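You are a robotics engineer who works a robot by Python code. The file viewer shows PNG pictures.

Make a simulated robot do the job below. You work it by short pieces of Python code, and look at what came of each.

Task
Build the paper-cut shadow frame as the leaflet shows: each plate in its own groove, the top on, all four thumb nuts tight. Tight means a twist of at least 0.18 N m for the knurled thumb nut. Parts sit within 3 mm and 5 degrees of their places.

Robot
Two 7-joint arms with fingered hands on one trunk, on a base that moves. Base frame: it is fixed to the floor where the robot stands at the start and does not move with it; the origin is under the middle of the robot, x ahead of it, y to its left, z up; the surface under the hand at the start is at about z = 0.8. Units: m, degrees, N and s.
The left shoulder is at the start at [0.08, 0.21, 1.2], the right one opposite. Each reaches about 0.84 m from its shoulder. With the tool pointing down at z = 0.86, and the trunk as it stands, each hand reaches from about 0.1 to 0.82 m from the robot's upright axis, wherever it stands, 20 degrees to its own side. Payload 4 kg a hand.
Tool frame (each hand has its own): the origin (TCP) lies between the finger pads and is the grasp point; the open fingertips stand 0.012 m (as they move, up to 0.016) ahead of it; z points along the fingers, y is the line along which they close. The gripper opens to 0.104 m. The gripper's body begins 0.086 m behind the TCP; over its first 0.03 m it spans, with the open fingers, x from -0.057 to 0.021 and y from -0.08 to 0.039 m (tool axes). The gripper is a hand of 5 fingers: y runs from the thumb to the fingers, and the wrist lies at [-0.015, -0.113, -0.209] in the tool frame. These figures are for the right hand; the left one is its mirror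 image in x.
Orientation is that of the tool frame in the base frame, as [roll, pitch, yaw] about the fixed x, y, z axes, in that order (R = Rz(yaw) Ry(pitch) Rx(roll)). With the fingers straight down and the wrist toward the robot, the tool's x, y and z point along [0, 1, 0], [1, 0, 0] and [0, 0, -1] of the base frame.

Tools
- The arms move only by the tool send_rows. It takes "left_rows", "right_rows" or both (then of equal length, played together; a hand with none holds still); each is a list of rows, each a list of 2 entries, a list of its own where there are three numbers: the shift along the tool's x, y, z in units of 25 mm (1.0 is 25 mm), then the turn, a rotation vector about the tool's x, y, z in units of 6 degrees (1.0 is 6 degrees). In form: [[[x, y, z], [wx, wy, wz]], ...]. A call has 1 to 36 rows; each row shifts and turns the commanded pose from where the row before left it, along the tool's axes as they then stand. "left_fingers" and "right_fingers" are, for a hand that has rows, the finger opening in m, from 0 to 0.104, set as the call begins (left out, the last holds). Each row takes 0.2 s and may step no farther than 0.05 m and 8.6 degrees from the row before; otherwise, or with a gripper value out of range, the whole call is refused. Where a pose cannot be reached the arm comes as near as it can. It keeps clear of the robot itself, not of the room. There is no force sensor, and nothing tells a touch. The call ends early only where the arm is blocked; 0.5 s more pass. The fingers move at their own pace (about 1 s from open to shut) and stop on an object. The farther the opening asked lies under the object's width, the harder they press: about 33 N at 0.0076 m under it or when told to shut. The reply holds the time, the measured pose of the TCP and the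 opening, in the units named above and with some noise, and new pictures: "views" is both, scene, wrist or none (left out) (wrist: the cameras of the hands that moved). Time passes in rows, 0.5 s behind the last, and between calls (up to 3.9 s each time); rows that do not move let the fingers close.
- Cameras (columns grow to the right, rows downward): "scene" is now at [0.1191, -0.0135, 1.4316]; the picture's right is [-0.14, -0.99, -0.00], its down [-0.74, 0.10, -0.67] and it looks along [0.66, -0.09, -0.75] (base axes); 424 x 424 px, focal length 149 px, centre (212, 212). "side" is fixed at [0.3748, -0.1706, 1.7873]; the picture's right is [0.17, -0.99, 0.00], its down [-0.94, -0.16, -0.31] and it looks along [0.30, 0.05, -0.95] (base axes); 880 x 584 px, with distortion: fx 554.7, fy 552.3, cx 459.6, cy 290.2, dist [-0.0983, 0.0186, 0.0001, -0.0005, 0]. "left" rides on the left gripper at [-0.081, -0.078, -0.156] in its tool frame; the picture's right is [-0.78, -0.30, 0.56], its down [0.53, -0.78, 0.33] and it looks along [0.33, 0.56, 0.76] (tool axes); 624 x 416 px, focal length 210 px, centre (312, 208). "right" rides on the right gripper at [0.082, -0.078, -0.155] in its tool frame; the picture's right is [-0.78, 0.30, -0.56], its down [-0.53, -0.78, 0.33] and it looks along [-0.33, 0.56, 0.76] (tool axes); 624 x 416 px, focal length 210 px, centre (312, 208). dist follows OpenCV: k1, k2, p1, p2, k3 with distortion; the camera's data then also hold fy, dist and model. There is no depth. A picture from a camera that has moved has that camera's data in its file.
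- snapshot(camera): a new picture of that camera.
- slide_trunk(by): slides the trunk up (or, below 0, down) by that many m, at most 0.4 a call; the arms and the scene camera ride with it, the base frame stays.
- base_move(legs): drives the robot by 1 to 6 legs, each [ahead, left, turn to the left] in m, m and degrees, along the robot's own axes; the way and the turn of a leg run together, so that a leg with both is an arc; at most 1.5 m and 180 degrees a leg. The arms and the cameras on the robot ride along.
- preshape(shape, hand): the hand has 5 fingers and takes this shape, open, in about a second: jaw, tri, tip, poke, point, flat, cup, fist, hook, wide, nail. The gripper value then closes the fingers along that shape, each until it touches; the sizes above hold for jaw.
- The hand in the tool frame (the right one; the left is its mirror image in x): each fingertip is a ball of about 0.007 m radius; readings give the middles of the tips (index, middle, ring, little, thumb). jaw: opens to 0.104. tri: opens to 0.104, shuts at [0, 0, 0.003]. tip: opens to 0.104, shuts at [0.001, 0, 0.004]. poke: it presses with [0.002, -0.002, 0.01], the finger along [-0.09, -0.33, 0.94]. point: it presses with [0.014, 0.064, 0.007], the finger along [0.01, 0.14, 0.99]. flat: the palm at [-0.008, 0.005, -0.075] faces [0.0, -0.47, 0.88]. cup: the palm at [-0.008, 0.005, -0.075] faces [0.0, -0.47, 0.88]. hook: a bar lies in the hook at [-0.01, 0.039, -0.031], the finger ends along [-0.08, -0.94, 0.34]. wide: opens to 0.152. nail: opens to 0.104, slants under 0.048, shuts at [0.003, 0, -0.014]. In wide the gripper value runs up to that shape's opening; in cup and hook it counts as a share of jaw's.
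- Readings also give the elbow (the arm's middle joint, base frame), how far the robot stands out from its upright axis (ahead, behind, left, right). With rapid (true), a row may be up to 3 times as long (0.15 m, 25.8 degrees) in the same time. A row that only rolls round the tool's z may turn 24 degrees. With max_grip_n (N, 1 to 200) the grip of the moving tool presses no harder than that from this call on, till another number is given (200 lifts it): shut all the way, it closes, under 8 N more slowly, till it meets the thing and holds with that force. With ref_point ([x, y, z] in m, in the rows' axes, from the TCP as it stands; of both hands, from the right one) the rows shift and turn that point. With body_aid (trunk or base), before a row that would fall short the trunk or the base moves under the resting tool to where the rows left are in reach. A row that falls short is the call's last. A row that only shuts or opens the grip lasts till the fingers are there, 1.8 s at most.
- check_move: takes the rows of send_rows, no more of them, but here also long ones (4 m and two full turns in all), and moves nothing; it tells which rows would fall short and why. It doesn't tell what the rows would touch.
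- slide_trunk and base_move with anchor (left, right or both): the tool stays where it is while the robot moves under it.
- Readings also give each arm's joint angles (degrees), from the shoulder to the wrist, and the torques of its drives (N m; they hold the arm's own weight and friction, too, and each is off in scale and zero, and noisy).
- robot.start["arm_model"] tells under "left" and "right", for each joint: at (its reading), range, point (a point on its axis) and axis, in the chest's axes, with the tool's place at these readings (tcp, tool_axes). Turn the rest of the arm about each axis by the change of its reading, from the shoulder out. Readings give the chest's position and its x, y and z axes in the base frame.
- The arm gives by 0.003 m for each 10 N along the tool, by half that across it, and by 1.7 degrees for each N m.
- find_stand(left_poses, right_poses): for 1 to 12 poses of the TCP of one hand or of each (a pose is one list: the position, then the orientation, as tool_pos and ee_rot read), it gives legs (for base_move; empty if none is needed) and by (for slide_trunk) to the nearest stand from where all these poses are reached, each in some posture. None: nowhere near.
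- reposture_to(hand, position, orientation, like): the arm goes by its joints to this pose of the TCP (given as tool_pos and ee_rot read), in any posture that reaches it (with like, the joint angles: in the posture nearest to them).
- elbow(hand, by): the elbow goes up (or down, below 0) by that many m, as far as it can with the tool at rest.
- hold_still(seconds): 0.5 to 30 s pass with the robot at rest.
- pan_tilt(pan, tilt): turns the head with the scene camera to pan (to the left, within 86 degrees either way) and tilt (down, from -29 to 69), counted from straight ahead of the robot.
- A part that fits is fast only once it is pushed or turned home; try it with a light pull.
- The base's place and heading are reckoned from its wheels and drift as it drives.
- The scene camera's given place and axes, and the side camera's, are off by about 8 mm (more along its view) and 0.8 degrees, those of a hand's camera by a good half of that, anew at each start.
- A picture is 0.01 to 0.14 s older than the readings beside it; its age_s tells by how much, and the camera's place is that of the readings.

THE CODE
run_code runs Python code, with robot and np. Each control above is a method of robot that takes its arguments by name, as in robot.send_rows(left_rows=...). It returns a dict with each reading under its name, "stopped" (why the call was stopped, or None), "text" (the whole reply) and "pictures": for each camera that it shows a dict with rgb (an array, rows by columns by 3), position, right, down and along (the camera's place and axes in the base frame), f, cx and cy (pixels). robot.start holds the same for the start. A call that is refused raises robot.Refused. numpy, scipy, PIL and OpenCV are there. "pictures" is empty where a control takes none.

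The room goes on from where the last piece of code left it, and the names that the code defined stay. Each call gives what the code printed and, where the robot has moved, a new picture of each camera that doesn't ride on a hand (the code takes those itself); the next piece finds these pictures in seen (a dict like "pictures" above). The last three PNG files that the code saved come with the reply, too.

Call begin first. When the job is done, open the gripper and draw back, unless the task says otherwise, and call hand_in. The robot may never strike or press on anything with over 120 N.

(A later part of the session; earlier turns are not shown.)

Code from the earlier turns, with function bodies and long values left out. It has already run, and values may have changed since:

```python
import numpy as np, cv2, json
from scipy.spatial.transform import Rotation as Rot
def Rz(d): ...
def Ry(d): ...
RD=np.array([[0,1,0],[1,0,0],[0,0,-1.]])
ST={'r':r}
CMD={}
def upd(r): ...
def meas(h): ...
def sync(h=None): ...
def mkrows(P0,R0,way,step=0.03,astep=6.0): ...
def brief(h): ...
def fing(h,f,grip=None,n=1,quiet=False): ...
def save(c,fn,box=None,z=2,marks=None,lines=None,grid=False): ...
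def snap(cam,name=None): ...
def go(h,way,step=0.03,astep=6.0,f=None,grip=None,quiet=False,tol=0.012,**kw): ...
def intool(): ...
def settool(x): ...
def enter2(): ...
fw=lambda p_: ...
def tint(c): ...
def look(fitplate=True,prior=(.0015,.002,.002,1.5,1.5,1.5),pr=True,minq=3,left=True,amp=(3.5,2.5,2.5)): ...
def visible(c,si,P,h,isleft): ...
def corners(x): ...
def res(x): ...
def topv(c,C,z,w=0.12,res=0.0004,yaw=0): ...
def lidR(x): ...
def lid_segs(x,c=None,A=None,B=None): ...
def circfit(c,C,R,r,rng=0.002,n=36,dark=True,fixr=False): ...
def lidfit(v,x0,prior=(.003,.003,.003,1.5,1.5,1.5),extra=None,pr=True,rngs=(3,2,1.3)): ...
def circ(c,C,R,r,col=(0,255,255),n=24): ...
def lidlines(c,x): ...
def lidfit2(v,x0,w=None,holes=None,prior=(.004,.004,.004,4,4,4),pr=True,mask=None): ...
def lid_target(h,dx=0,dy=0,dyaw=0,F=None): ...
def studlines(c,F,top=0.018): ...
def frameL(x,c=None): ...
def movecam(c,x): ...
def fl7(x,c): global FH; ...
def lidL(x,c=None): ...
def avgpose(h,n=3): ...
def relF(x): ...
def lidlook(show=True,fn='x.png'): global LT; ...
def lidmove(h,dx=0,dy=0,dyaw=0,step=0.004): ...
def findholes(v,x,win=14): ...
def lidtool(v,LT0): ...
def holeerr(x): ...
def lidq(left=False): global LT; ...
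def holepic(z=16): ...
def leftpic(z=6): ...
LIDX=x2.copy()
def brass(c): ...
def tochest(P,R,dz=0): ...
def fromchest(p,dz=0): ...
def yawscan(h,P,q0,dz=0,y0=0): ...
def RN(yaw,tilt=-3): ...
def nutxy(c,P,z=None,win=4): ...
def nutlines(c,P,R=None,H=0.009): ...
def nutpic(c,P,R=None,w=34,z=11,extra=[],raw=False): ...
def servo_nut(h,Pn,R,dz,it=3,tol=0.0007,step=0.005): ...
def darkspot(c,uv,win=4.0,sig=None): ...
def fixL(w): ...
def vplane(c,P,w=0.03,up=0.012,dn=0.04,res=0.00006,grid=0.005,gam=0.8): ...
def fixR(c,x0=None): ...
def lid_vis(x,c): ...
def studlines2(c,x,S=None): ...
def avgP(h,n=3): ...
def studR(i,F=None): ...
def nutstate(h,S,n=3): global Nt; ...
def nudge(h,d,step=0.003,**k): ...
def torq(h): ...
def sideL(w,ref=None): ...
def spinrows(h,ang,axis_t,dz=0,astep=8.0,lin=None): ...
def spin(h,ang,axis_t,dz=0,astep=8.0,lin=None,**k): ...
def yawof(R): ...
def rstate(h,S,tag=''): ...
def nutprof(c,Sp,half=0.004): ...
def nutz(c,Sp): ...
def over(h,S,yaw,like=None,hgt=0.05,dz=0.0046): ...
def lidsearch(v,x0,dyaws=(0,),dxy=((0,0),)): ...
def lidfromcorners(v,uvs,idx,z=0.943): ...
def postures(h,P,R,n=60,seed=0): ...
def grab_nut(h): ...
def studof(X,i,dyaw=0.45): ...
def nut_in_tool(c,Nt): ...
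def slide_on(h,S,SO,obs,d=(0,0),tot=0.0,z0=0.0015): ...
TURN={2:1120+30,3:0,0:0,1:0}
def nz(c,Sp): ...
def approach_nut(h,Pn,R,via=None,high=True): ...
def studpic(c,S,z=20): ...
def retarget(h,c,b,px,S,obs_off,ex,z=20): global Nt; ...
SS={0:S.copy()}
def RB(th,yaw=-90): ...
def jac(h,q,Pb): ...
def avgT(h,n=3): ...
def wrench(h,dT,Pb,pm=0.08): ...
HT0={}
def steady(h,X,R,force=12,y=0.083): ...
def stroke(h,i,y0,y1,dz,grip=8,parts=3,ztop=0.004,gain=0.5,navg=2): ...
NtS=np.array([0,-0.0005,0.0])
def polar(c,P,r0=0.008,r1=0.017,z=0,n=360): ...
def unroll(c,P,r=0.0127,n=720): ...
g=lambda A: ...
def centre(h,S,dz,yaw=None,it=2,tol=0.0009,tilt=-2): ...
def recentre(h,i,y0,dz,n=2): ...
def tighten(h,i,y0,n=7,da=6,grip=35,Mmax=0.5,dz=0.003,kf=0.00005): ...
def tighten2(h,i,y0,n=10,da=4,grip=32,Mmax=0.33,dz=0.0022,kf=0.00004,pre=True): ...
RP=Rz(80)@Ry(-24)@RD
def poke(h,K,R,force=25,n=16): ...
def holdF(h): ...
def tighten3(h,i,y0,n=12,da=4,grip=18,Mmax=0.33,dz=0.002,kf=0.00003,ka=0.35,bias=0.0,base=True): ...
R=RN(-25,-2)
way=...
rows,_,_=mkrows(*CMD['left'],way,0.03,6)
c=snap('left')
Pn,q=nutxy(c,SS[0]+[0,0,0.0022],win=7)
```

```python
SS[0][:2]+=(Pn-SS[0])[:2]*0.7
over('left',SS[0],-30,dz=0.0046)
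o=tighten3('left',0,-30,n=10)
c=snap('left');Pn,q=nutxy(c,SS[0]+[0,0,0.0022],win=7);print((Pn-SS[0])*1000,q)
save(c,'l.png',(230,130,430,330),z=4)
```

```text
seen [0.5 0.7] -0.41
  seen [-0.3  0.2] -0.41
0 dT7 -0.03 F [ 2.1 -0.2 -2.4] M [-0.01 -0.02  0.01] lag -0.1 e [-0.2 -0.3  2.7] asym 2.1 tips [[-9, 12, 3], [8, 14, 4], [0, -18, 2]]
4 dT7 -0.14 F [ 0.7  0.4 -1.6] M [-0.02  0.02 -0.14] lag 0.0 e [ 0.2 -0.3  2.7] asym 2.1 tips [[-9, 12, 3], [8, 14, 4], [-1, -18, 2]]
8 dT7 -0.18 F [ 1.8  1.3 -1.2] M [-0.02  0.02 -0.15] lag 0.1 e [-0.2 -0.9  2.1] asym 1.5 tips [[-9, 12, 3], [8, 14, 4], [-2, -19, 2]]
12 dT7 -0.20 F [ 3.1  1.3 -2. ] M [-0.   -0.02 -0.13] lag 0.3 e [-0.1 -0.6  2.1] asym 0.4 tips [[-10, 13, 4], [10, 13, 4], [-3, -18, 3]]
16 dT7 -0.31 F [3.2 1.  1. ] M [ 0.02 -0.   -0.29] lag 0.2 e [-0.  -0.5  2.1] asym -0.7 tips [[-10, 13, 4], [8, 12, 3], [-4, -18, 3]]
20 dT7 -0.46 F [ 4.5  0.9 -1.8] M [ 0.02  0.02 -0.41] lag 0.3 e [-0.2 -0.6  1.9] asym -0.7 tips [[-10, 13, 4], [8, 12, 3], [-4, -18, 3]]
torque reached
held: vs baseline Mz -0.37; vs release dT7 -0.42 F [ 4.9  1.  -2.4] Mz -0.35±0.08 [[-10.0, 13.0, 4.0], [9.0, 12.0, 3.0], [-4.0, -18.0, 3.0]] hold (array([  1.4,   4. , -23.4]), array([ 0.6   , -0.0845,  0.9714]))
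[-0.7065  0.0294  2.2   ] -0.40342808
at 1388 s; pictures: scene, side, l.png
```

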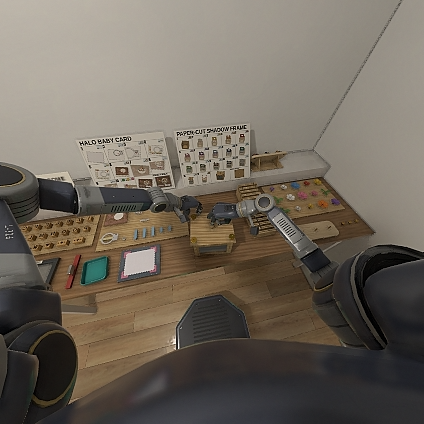

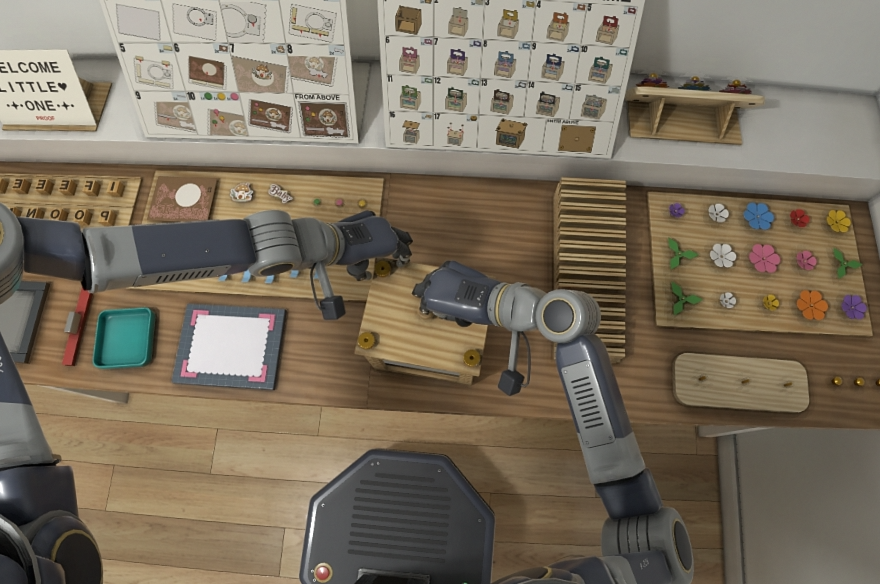

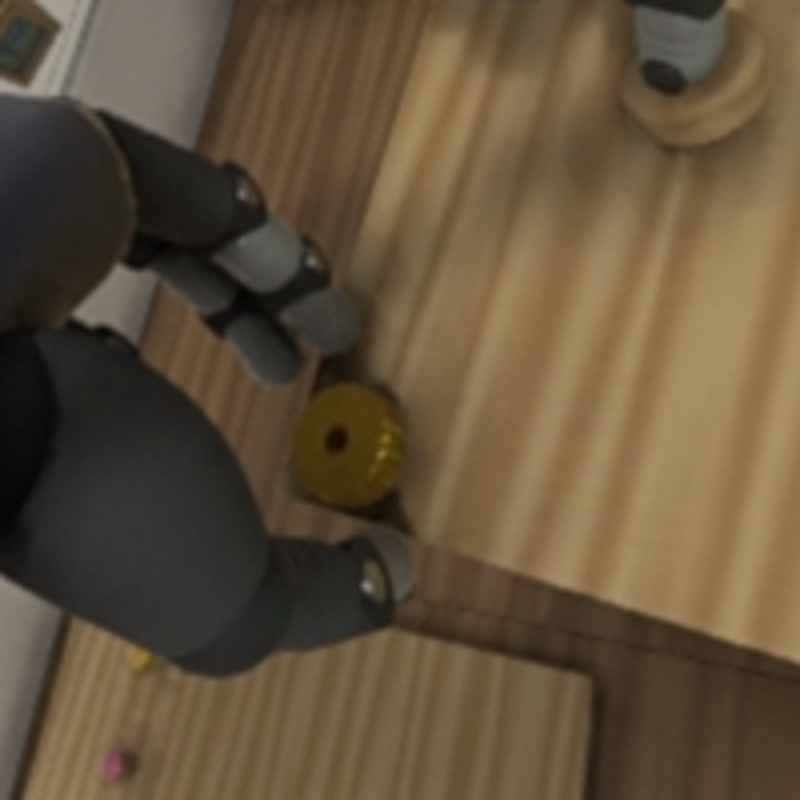

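```python
NtL=np.array([0,-0.0005,0]);NtR=np.array([0,-0.003,0])
nudge('right',[0,0,0.018],0.005,tol=0.03);nudge('right',[0,0,0.03],0.015);sync('right');HT0.pop('right',None)
go('right',[(np.array([0.56,-0.19,1.05]),RN(80,-10))],step=0.025)
r=upd(robot.preshape(shape='tri',hand='right'));fing('right',0.042,n=2);sync('right')
NtS=NtR
c=snap('right');Xr=lidsearch(c,[0.6004,-0.0847,0.9424,-0.5,0,0],dyaws=(-1,0,1),dxy=((0,0),(0.003,0),(-0.003,0),(0,0.003),(0,-0.003)))
for i in (1,3):
    S=studof(Xr,i);Pn,q=nutxy(c,S+[0,0,0.004],win=6);print(i,S.round(4),Pn.round(4),round(float(q),2))
save(c,'r.png',lines=lidlines(c,Xr))
```

```text
right t=1392.1 P=[ 0.5613 -0.1917  1.0518] e=[170.3, -0.3, 169.7] err(mm)=[ 1.3 -1.7  1.8] [-0.2  0.3 -0.3] w=0.0 q=[75.7, 52.2, -79.2, 108.6, 91.3, -79.0, -49.2] chest z=1.3149
right t=1395.0 P=[ 0.561  -0.1916  1.0518] e=[170.2, -0.2, 169.7] err(mm)=[ 1.  -1.6  1.8] [-0.2  0.2 -0.3] w=0.0419 q=[75.7, 52.2, -79.2, 108.6, 91.3, -79.0, -49.1] chest z=1.3149 [[0.0082, 0.0277, 0.0042], [-0.009, 0.028, 0.0039], [-0.0247, -0.0075, -0.0548], [-0.0365, -0.0076, -0.0617], [-0.0002, -0.028, 0.0024]]
lid [ 0.601  -0.0843  0.943  -0.6173  0.0096  0.0204] 46 54
1 [ 0.6607 -0.1665  0.953 ] [ 0.6619 -0.1648  0.957 ] -0.23
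3 [ 0.5407 -0.1662  0.953 ] [ 0.5414 -0.1653  0.957 ] -0.38
at 1395 s; pictures: scene, side, r.png
```

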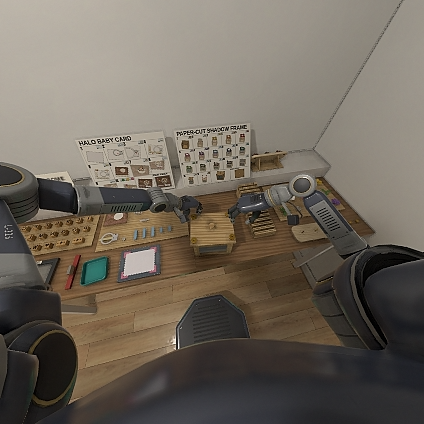

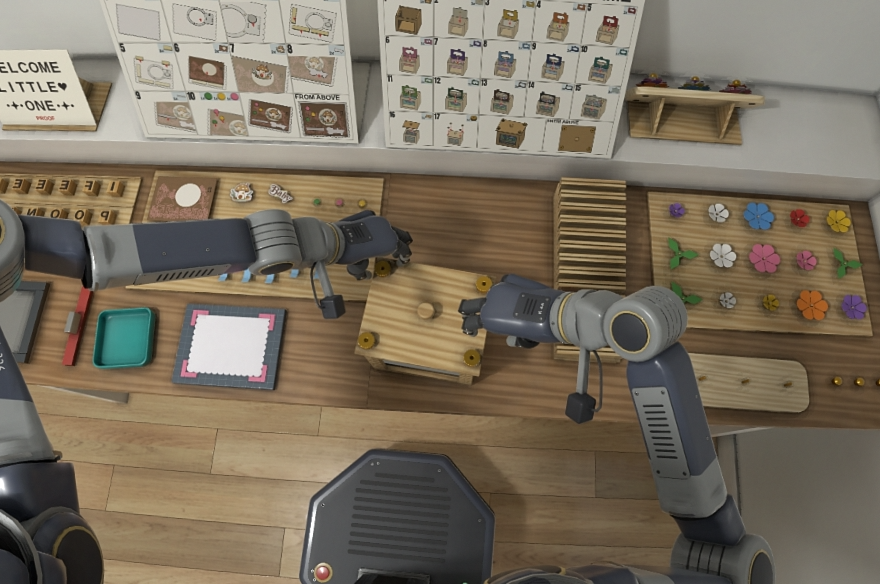

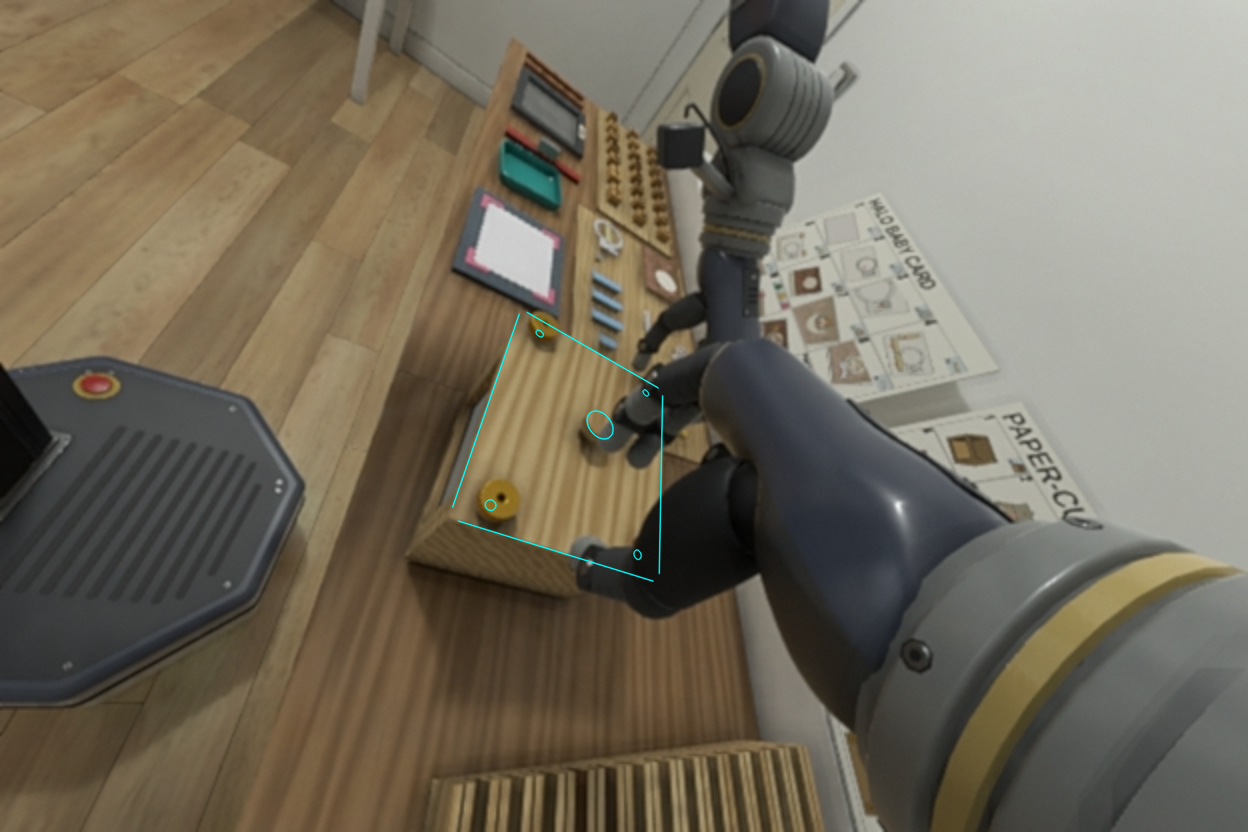

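```python
SS[3]=np.array([0.5410,-0.1658,0.9524]);SS[1]=np.array([0.661,-0.166,0.9524])
over('right',SS[3],100,like=[29,70,-119,86,106,-30,-54],dz=0.0046)
rstate('right',SS[3])
c=snap('right');Pn,q=nutxy(c,SS[3]+[0,0,0.004],win=7);print((Pn-SS[3])*1000,q)
save(c,'r.png',(190,130,410,330),z=4)
```

```text
q [61.6, 90.4, -100.9, 106.2, 122.7, -57.5, -64.2] None
 yaw 100.1/99.9 e [-0.6 -0.1  4.6] w 0.0419 tips [[8.2, 27.7], [-9.0, 28.0], [0.7, -29.6]] q [60, 79, -113, 100, 113, -49, -70] T [0.6  0.08 0.1 ]
[0.8604 0.2358 4.    ] -0.41657305
at 1401 s; pictures: scene, side, r.png
```

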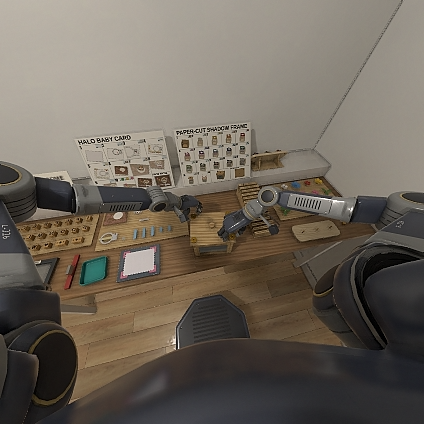

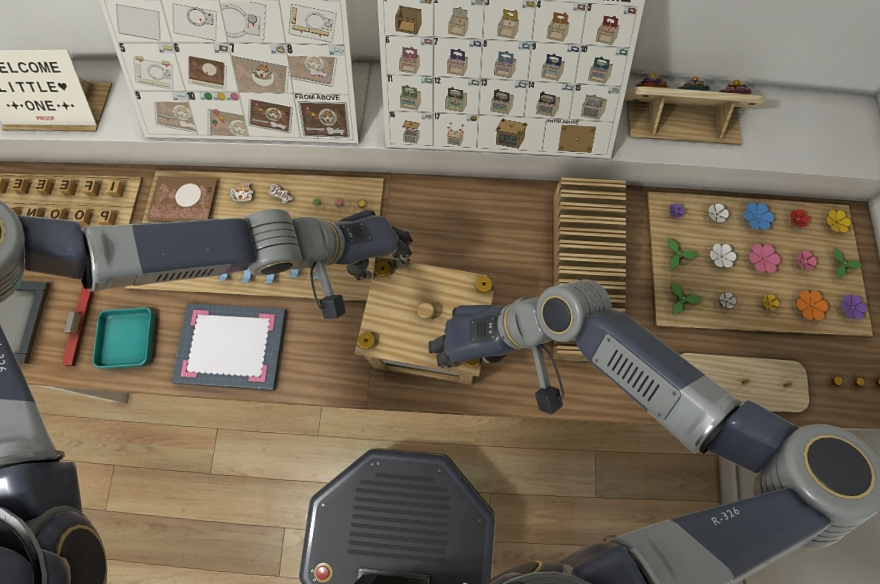

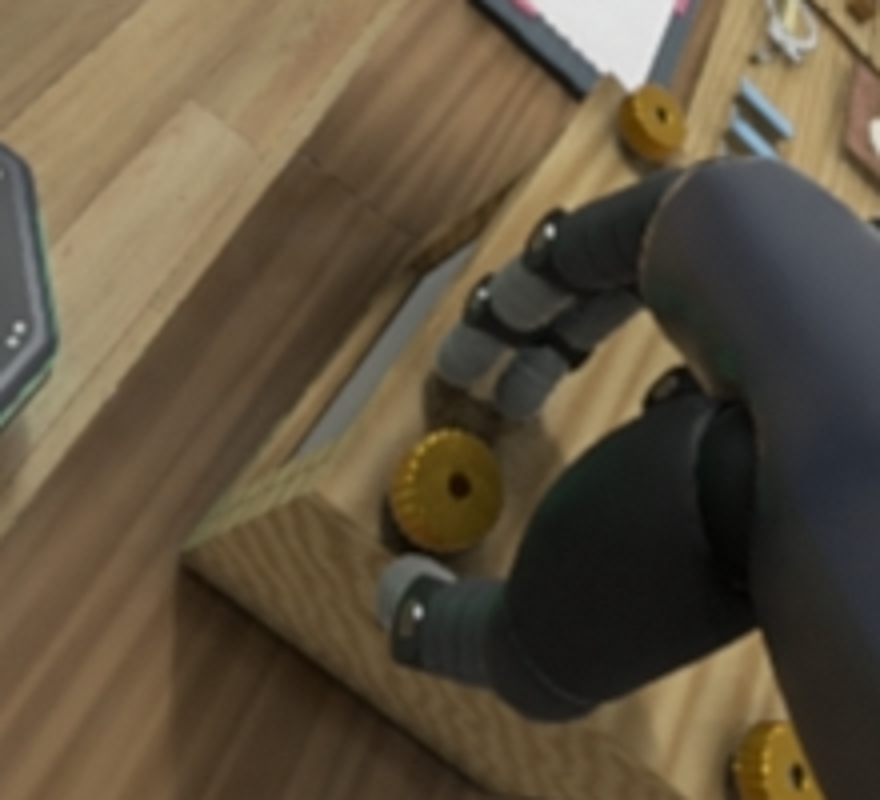

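```python
SS[3][:2]+=0.6*(Pn-SS[3])[:2]
rows,_,_=mkrows(*CMD['right'],spinrows('right',-110,NtS),0.03,8.5);print(robot.check_move(right_rows=rows)['text'][:200])
for k in range(3):
    stroke('right',3,100,-10,0.0044,ztop=0.005)
    print(ST['r']['right_joint angles'])
c=snap('right');save(c,'r.png',(190,130,410,330),z=4)
```

```text
every row is in reach
right fingertips at the last pose, as now bent (base frame): [[0.573, -0.162, 0.955], [0.57, -0.18, 0.955], [0.53, -0.189, 1.012], [0.527, -0.2, 1.018], [0.515, -0.161, 0.953]]
t 1412.3 turn 310 seen [-0. -0.] e [0.9, -2.2, 0.1] T7 [0.1  0.24 0.15] dT7 0.01 F [-3.3  1.5 -1.7] Mz -0.07±0.07 tips [[9, 11], [-9, 11], [-1, -21]] q2 33.3 hold None
[71.2, 33.3, -117.3, 125.1, -7.8, -92.3, 67.3]
t 1427.9 turn 420 seen [0.1 0.4] e [-0.1, -1.6, 0.4] T7 [0.04 0.14 0.23] dT7 0.09 F [-2.7  1.7  2.5] Mz -0.09±0.07 tips [[9, 10], [-9, 10], [0, -21]] q2 33.7 hold None
[69.6, 33.7, -116.4, 124.4, -7.1, -93.0, 68.8]
t 1441.8 turn 530 seen [-0.2  1.3] e [-1.5, -0.4, -0.2] T7 [0.24 0.32 0.37] dT7 0.22 F [0.  4.7 0. ] Mz -0.10±0.07 tips [[8, 11], [-9, 10], [-1, -24]] q2 33.2 hold None
[69.3, 33.2, -116.6, 124.6, -7.9, -93.5, 68.3]
at 1442 s; pictures: scene, side, r.png
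```

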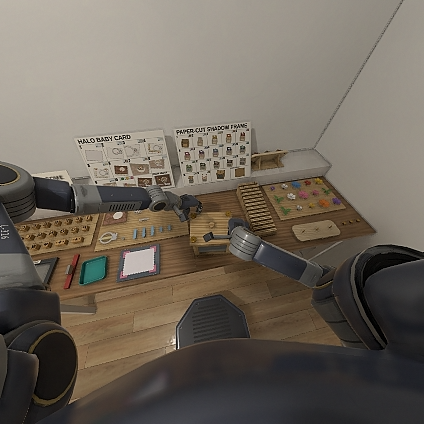

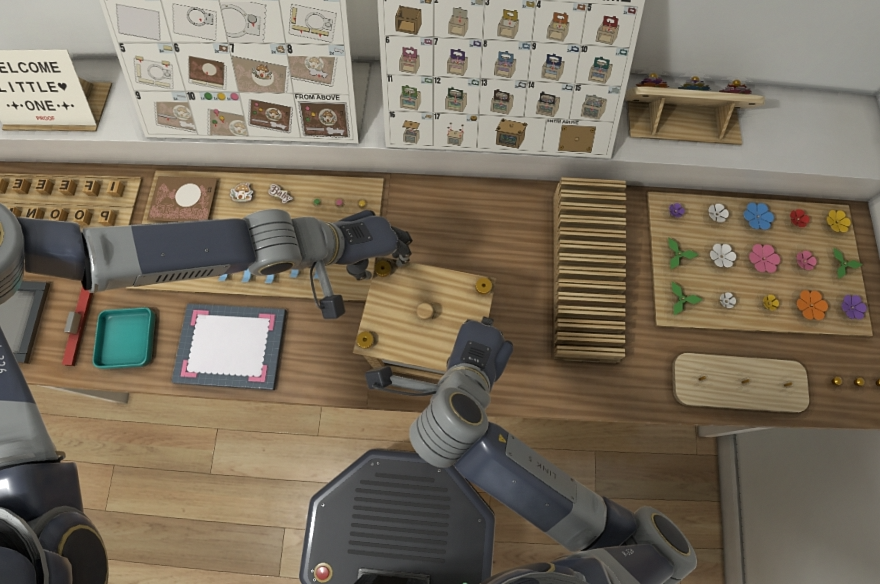

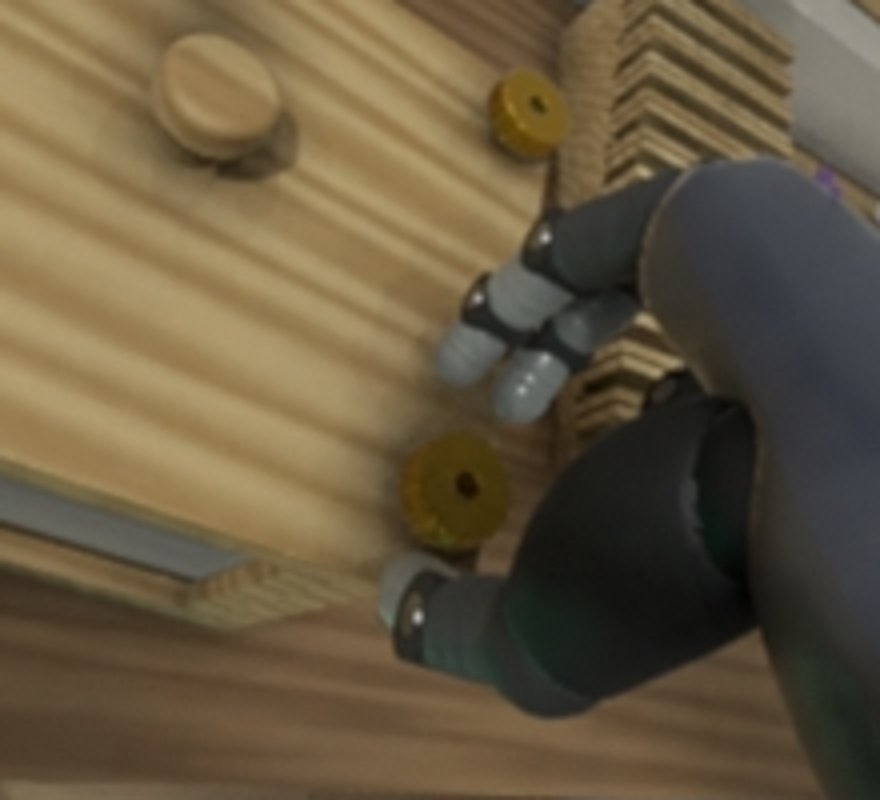

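```python
for k in range(3):
    stroke('right',3,100,-10,0.0042,ztop=0.0042)
spin('right',70,NtS,dz=0.0006,astep=8.2)
c=snap('right');Pn,q=nutxy(c,SS[3]+[0,0,0.003],win=7);print((Pn-SS[3])*1000,q,SS[3])
save(c,'r.png',(190,130,410,330),z=4)
c2=snap('left');Pl,q=nutxy(c2,SS[0]+[0,0,0.0022],win=7);print(Pl,q)
```

```text
t 1456.5 turn 640 seen [-2.   2.3] e [-0.7, -0.9, 1.0] T7 [0.22 0.39 0.5 ] dT7 0.36 F [ 5.5  5.5 -0.8] Mz -0.10±0.07 tips [[8, 10], [-9, 8], [-2, -23]] q2 33.3 hold None
t 1471.1 turn 750 seen [-3.1  2.8] e [-1.2, -0.1, 0.1] T7 [0.18 0.37 0.51] dT7 0.38 F [ 5.6  5.4 -0.5] Mz -0.14±0.07 tips [[9, 12], [-9, 9], [-1, -21]] q2 33.8 hold None
t 1485.7 turn 860 seen [-1.   4.9] e [-0.7, -1.2, -0.2] T7 [0.14 0.26 0.43] dT7 0.28 F [ 4.5  4.1 -2.8] Mz -0.12±0.07 tips [[8, 14], [-9, 11], [-1, -20]] q2 36.1 hold None
[-1.6631  2.3645  3.    ] -0.23703337 [ 0.5384 -0.1607  0.9524]
[ 0.6657 -0.001   0.9557] -0.36649942
at 1488 s; pictures: scene, side, r.png
```

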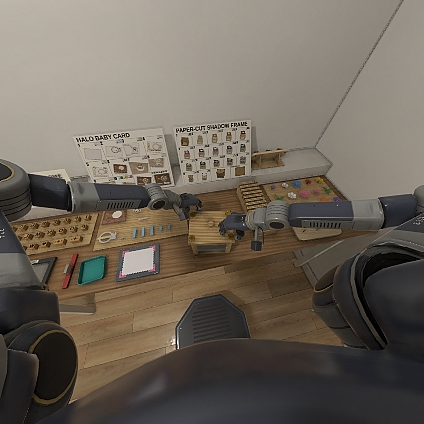

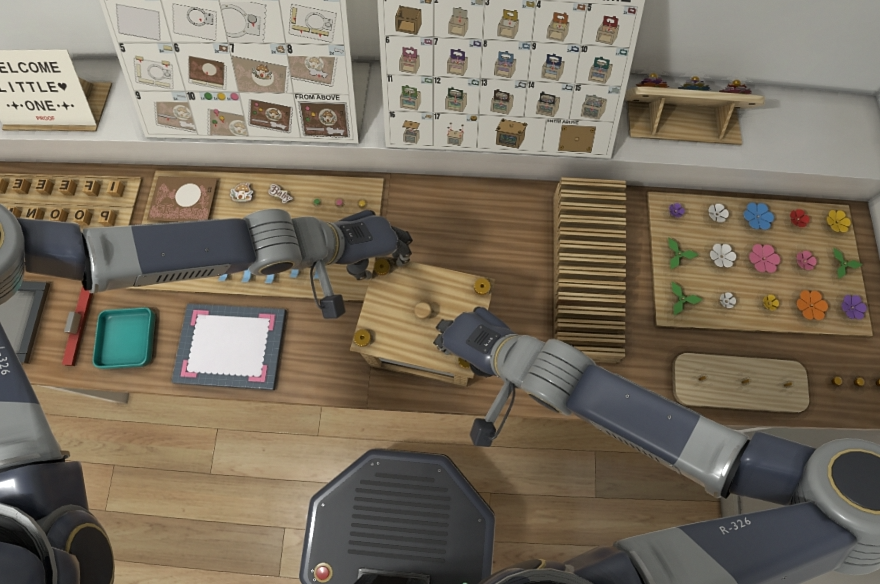

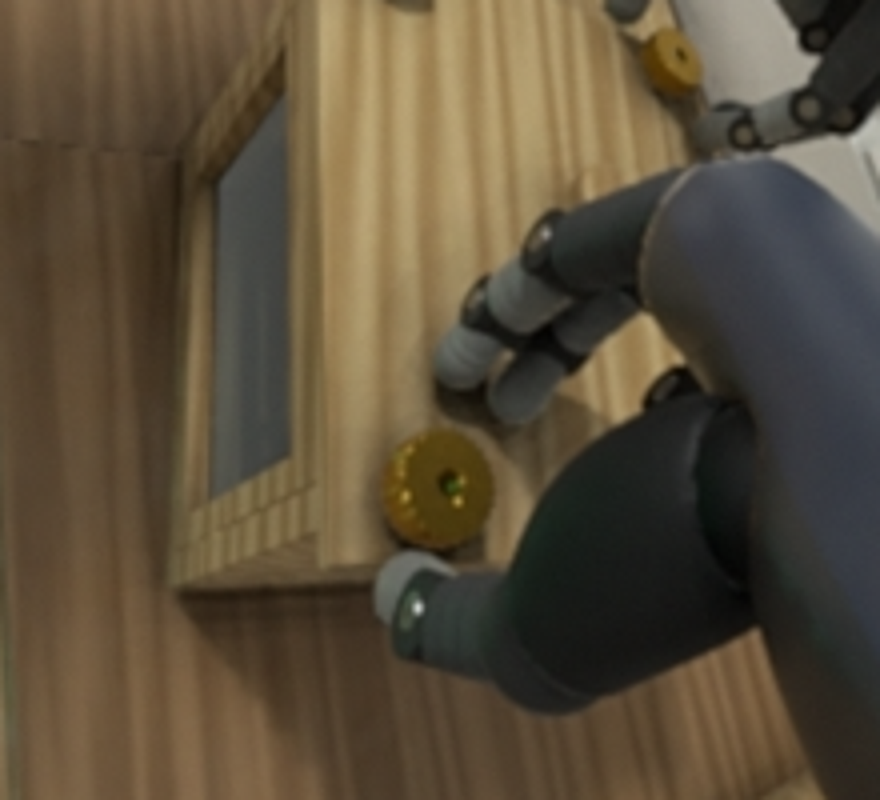

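```python
def both(wl,wr,step=0.003,astep=1.5,**k):
    n=max(len(mkrows(*CMD['left'],wl,step,astep)[0]),len(mkrows(*CMD['right'],wr,step,astep)[0]))
    rows={}
    for h,w in (('left',wl),('right',wr)):
        P,R=CMD[h];P1,R1=w[-1];rv=Rot.from_matrix(R.T@R1).as_rotvec();dR=Rot.from_rotvec(rv/n).as_matrix();dP=(P1-P)/n;L=[]
        for j in range(n):
            L.append([list(map(float,R.T@dP/0.025)),list(map(float,np.degrees(rv/n)/6))]);P=P+dP;R=R@dR
        rows[h]=(L,P,R)
    r=upd(robot.send_rows(left_rows=rows['left'][0],right_rows=rows['right'][0],**k))
    if r['stopped']: print('STOPPED',r['stopped']);sync();raise RuntimeError('stopped')
    for h in rows: CMD[h]=rows[h][1:]
    return r
NT={'left':NtL,'right':NtR}
def use(h):
    global NtS;NtS=NT[h]
SS[0][:2]=Pl[:2];SS[3][:2]=Pn[:2]
use('left');centre('left',SS[0],0.0035,it=2);recentre('left',0,None,0.003,1)
use('right');centre('right',SS[3],0.004,it=2);recentre('right',3,None,0.0035,1)
def slide2(iL,iR,over_=0.0015):
    T={i:studof(LIDX,i) for i in (iL,iR)}
    d0=(SS[iL]-SS[iR])[:2];d1=(T[iL]-T[iR])[:2];da=np.degrees(np.arctan2(d1[1],d1[0])-np.arctan2(d0[1],d0[0]))
    w={}
    for h,i in (('left',iL),('right',iR)):
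        d=T[i]-SS[i];d[2]=0;print(h,'d',(d*1000).round(1),'turn %.1f'%da);dd=d*(1+over_/max(np.linalg.norm(d),0.003))
        P,R=CMD[h];A=P+R@NT[h];R1=Rz(da)@R;w[h]=[(A+dd-R1@NT[h],R1)]
    z=[[[0,0,0],[0,0,0]]]
    upd(robot.send_rows(left_rows=z,right_rows=z,left_fingers=0.0,right_fingers=0.0,max_grip_n=10))
    print(ST['r']['left_fingertips'],ST['r']['right_fingertips'])
    both(w['left'],w['right'])
    print(ST['r']['left_fingertips'],ST['r']['right_fingertips']);print(brief('left'));print(brief('right'))
    upd(robot.send_rows(left_rows=z,right_rows=z,left_fingers=0.042,right_fingers=0.042))
    for h,i in (('left',iL),('right',iR)):
        c=snap(h);Pn,q=nutxy(c,np.r_[T[i][:2],SS[i][2]+0.0025],win=8);print(h,'off target',((Pn-T[i])[:2]*1000).round(1),round(float(q),2));SS[i][:2]=Pn[:2]
slide2(0,3)
```

```text
seen [-1.7 -0.8] -0.41
  seen [1.4 0.7] -0.25
left d [-7.3 -6.8  0. ] turn 7.0
right d [ 11.4 -23.2   0. ] turn 7.0
[[-0.0089, 0.0131, 0.0041], [0.0088, 0.0128, 0.0029], [0.0254, -0.0076, -0.0585], [0.0353, -0.0076, -0.0643], [0.0014, -0.0199, 0.0017]] [[0.0098, 0.0041, 0.0047], [-0.0079, 0.009, 0.0053], [-0.0258, -0.0073, -0.0577], [-0.0354, -0.0086, -0.0637], [0.0, -0.0243, 0.0031]]
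[[-0.0083, 0.0114, 0.0041], [0.0092, 0.0089, 0.0026], [0.0244, -0.0039, -0.0659], [0.0368, -0.0064, -0.0696], [0.0009, -0.0176, 0.0029]] [[0.0088, 0.0042, 0.0052], [-0.0097, 0.0087, 0.0049], [-0.0261, -0.0043, -0.0656], [-0.0352, -0.0056, -0.0703], [-0.0009, -0.0246, 0.0029]]
left t=1498.9 P=[ 0.6561 -0.0097  0.9582] e=[178.0, 0.3, 46.8] err(mm)=[-1.3  0.3  1. ] [-0.2  0.4 -0.3] w=0.0135 q=[24.2, 91.3, -120.0, 91.0, 62.9, -24.8, 40.4] chest z=1.2984
right t=1498.9 P=[ 0.5506 -0.1776  0.9562] e=[178.2, -0.1, 157.7] err(mm)=[ 2.9  2.6 -2.3] [-0.5 -0.1 -0.2] w=0.0095 q=[64.0, 90.9, -123.4, 112.3, 96.6, -21.8, -27.3] chest z=1.2984
left off target [-5.7 -1.1] -0.3
right off target [ 0.9 -1.5] -0.3
at 1501 s; pictures: scene, side
```

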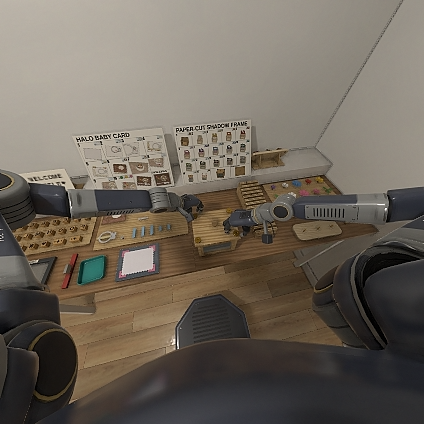

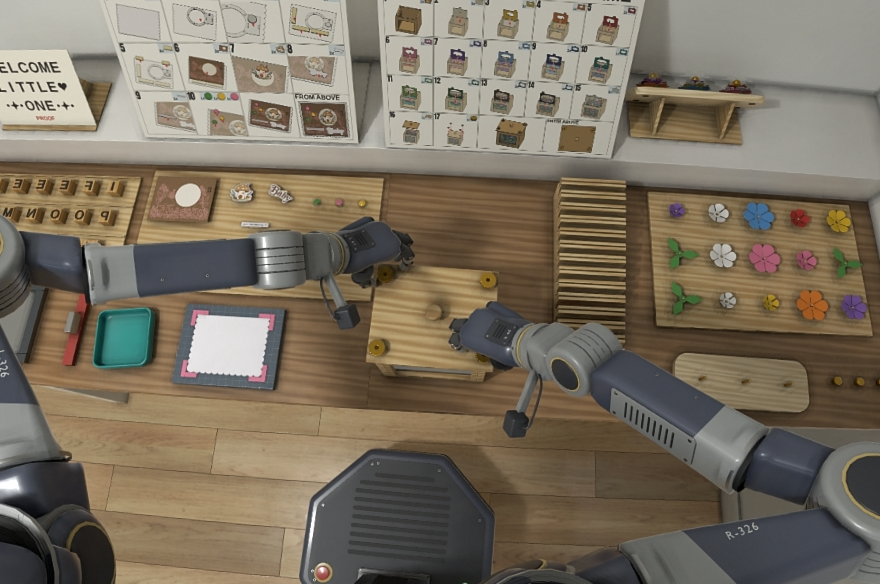

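```python
use('left');centre('left',SS[0],0.0035,it=2);recentre('left',0,None,0.003,1)
use('right');centre('right',SS[3],0.004,it=2);recentre('right',3,None,0.0035,1)
slide2(0,3,over_=0.0003)
use('left');nudge('left',[0,0,0.008],0.004);nudge('left',[0,0,0.045],0.015)
c=snap('left')
X=lidsearch(c,[0.603,-0.0948,0.9435,4,0,0],dyaws=(-1.5,0,1.5),dxy=((0,0),(0.003,0),(-0.003,0),(0,0.003),(0,-0.003)))
save(c,'l.png',lines=lidlines(c,X))
```

```text
seen [1.7 0.8] -0.31
  seen [ 0.  -0.6] -0.28
left d [4.1 0.4 0. ] turn -1.5
right d [-1.   2.1  0. ] turn -1.5
[[-0.0088, 0.0134, 0.0042], [0.0075, 0.0131, 0.0025], [0.0247, -0.0068, -0.0619], [0.0356, -0.0083, -0.0679], [-0.0001, -0.019, 0.0036]] [[0.009, 0.0104, 0.0044], [-0.0095, 0.0111, 0.0042], [-0.0247, -0.007, -0.0599], [-0.0345, -0.0086, -0.0678], [0.0007, -0.0227, 0.0029]]
[[-0.0092, 0.0125, 0.0041], [0.0085, 0.0122, 0.0029], [0.0249, -0.0043, -0.0657], [0.0367, -0.0054, -0.0703], [-0.0006, -0.02, 0.0034]] [[0.0095, 0.0089, 0.0033], [-0.008, 0.0108, 0.0045], [-0.0249, -0.0059, -0.0648], [-0.0357, -0.006, -0.0703], [0.0002, -0.0223, 0.0032]]
left t=1510.1 P=[ 0.656  -0.0094  0.9562] e=[178.0, 0.3, 45.4] err(mm)=[-2.1  0.1 -0.5] [-0.3  0.1 -0.2] w=0.0173 q=[23.8, 92.1, -120.8, 90.5, 66.2, -23.3, 36.9] chest z=1.2953
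right t=1510.1 P=[ 0.5499 -0.1787  0.9555] e=[177.8, 0.1, 156.4] err(mm)=[ 2.9 -0.1 -3.7] [-0.4 -0.3 -0. ] w=0.0145 q=[63.3, 92.9, -125.0, 113.2, 95.1, -18.8, -23.7] chest z=1.2953
left off target [-2.2 -1.7] -0.32
right off target [ 0.2 -1.1] -0.31
lid [ 0.6016 -0.0983  0.943   4.6002  0.0165 -0.0244] 72 79
at 1514 s; pictures: scene, side, l.png
```

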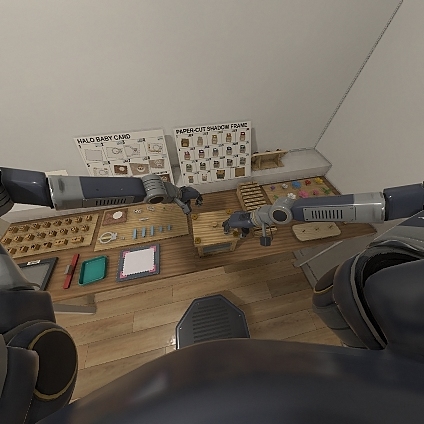

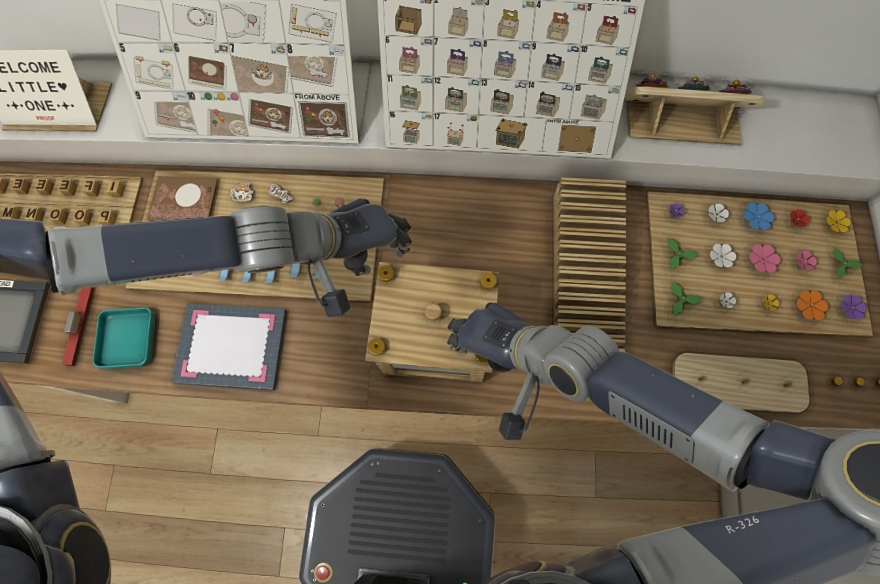

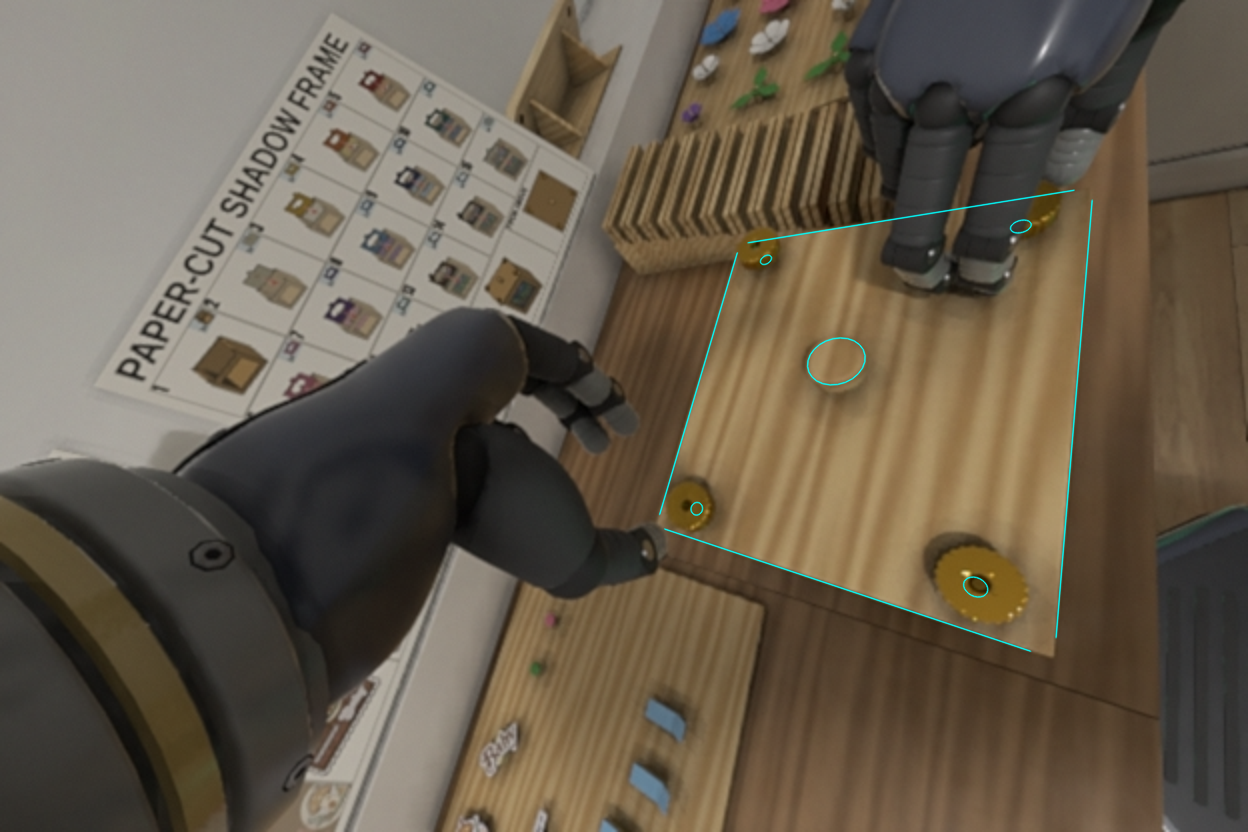

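```python
XL=X.copy()
RPL=Rz(-80)@Ry(-24)@RD;PKL=np.array([-0.002,-0.002,0.01])
KL=np.array([X[0],X[1],0.9435])+Rz(X[3])@np.array([0,0.034,0])
go('left',[(np.array([0.61,-0.02,1.03]),RPL)],step=0.025)
r=upd(robot.preshape(shape='poke',hand='left'));fing('left',0.0,grip=200,n=2);sync('left')
go('left',[(KL+[0,0,0.045]-RPL@PKL,RPL)],step=0.02)
def poke(h,K,R,force=25,n=16):
    t=np.array(ST['r'][h+'_fingertips'])[0];P=K+[0,0,0.007]-R@t
    go(h,[(P+[0,0,0.012],R,0.012)],quiet=True)
    Pm,Rm=avgP(h,2);nudge(h,P+[0,0,0.005]-Pm);HT0[h],_=avgT(h,3)
    for k in range(n):
        nudge(h,[0,0,-0.002],tol=0.03);Pm,Rm=meas(h);w,_=wrench(h,torq(h)-HT0[h],K);tt=np.array(ST['r'][h+'_fingertips'])[0];tb=Rm@tt+Pm
        print(k,'tip',((tb-K)*1000).round(1),'in tool',(tt*1000).round(1),'F',w[:3].round(1))
        if -w[2]>force or np.linalg.norm((tb-K)[:2])>0.007 or np.linalg.norm(tt-t)>0.012: break
poke('left',KL,RPL,force=24,n=13)
c=snap('right');save(c,'r.png')
```

```text
left t=1515.5 P=[ 0.609  -0.0193  1.0308] e=[155.8, -0.1, 9.5] err(mm)=[-1.   0.7  0.8] [-0.2 -0.1 -0.5] w=0.0423 q=[44.7, 65.7, -95.1, 89.4, 117.9, -43.2, -64.2] chest z=1.316
left t=1517.6 P=[ 0.6092 -0.0192  1.0312] e=[155.8, -0.1, 9.6] err(mm)=[-0.8  0.8  1.2] [-0.2 -0.1 -0.4] w=0.0002 q=[44.7, 65.9, -95.1, 89.4, 117.8, -43.2, -63.9] chest z=1.316 [[-0.0024, 0.0009, 0.0024], [0.0093, -0.0036, -0.0466], [0.0254, -0.007, -0.0549], [0.0369, -0.0079, -0.0624], [-0.006, -0.0024, -0.0407]]
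left t=1518.7 P=[ 0.6002 -0.0599  0.9974] e=[156.0, 0.2, 10.2] err(mm)=[-0.3  1.9 -1. ] [-0.   0.2  0.2] w=0.0002 q=[39.2, 63.0, -99.0, 88.1, 114.4, -35.6, -62.0] chest z=1.3149
0 tip [ 1.1 -0.8  9.4] in tool [-2.8  0.3  3.2] F [ 0.1 -0.  -0.2]
1 tip [ 1.4 -0.5  6.7] in tool [-2.8  0.3  3.2] F [-0.3  1.   0.7]
2 tip [ 1.3 -1.1  5.6] in tool [-2.8  0.3  3.2] F [-0.1  0.7 -0.7]
3 tip [1.2 1.1 4.3] in tool [-1.9 -0.7  2.9] F [ 0.5 -0.6 -4.2]
4 tip [ 1.9 -0.3  5.5] in tool [-1.6  1.1  3.4] F [ 1.2 -1.3 -6.1]
5 tip [ 1.8 -1.5  5.3] in tool [-1.8  2.3  4. ] F [  1.9  -2.4 -10.8]
6 tip [ 1.8 -1.5  5.3] in tool [-1.8  2.3  4. ] F [  0.4  -3.  -14.7]
7 tip [ 1.1 -0.9  4.3] in tool [-2.   1.   3.4] F [  1.4  -3.5 -17.9]
8 tip [ 0.6 -0.2  4. ] in tool [-2.4  0.   3.3] F [  1.3  -3.2 -21.2]
9 tip [1.3 0.5 4.2] in tool [-1.5  0.3  2.9] F [  1.6  -3.6 -24.8]
at 1528 s; pictures: scene, side, r.png
```

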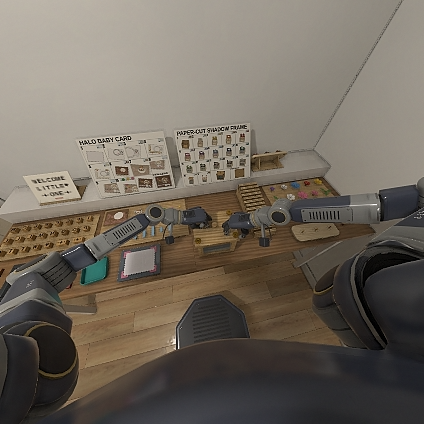

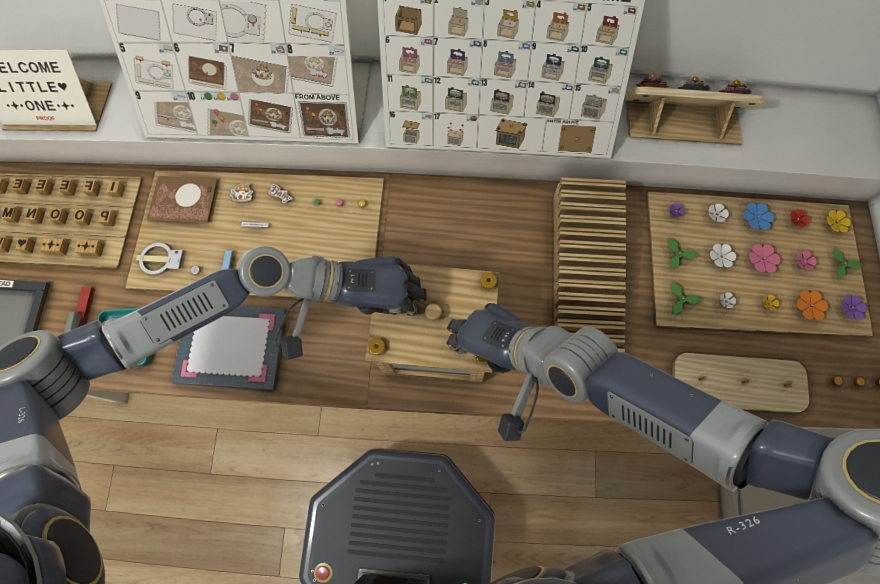

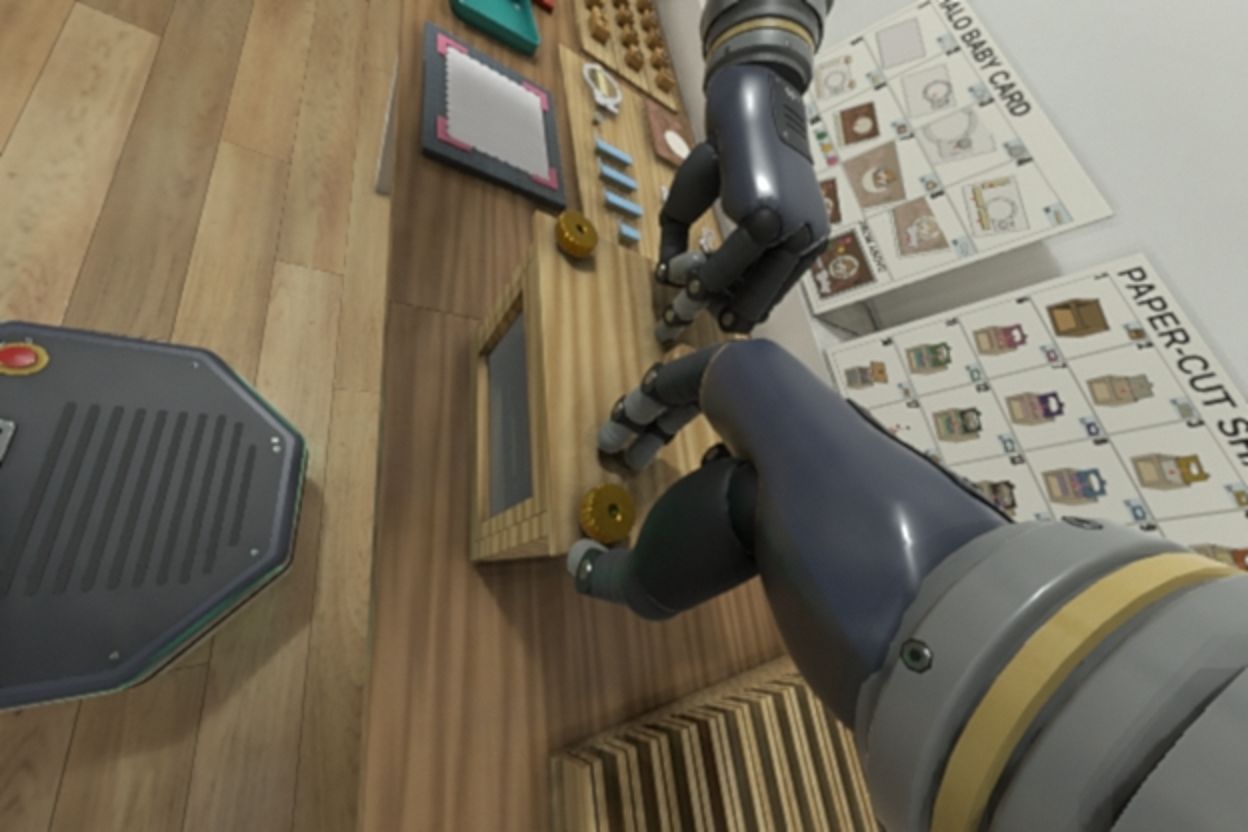

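```python
use('right')
centre('right',SS[3],0.0045,it=2)
for k in range(3):
    stroke('right',3,100,0,0.0036,ztop=0.0036)
c=snap('right');save(c,'r.png',(190,130,410,330),z=4)
```

```text
t 1542.7 turn 960 seen [-0. -0.] e [0.4, -0.7, -0.6] T7 [0.19 0.19 0.26] dT7 0.10 F [-1.3  2.5 -1.4] Mz -0.05±0.07 tips [[8, 9], [-10, 12], [-1, -22]] q2 41.3 hold [  2.  -3. -25.]
t 1558.7 turn 1060 seen [-0.4  1.3] e [0.8, -3.7, 1.6] T7 [0.22 0.32 0.45] dT7 0.31 F [-3.   6.8 -1.8] Mz -0.14±0.07 tips [[9, 10], [-10, 9], [0, -22]] q2 43.1 hold [  3.  -6. -23.]
t 1573.3 turn 1160 seen [0.4 0.1] e [-0.8, -1.0, 1.3] T7 [0.1  0.25 0.17] dT7 0.02 F [-3.4  0.3  0.7] Mz -0.07±0.07 tips [[9, 10], [-9, 12], [-1, -20]] q2 42.6 hold [  2.  -6. -23.]
at 1573 s; pictures: scene, side, r.png
```

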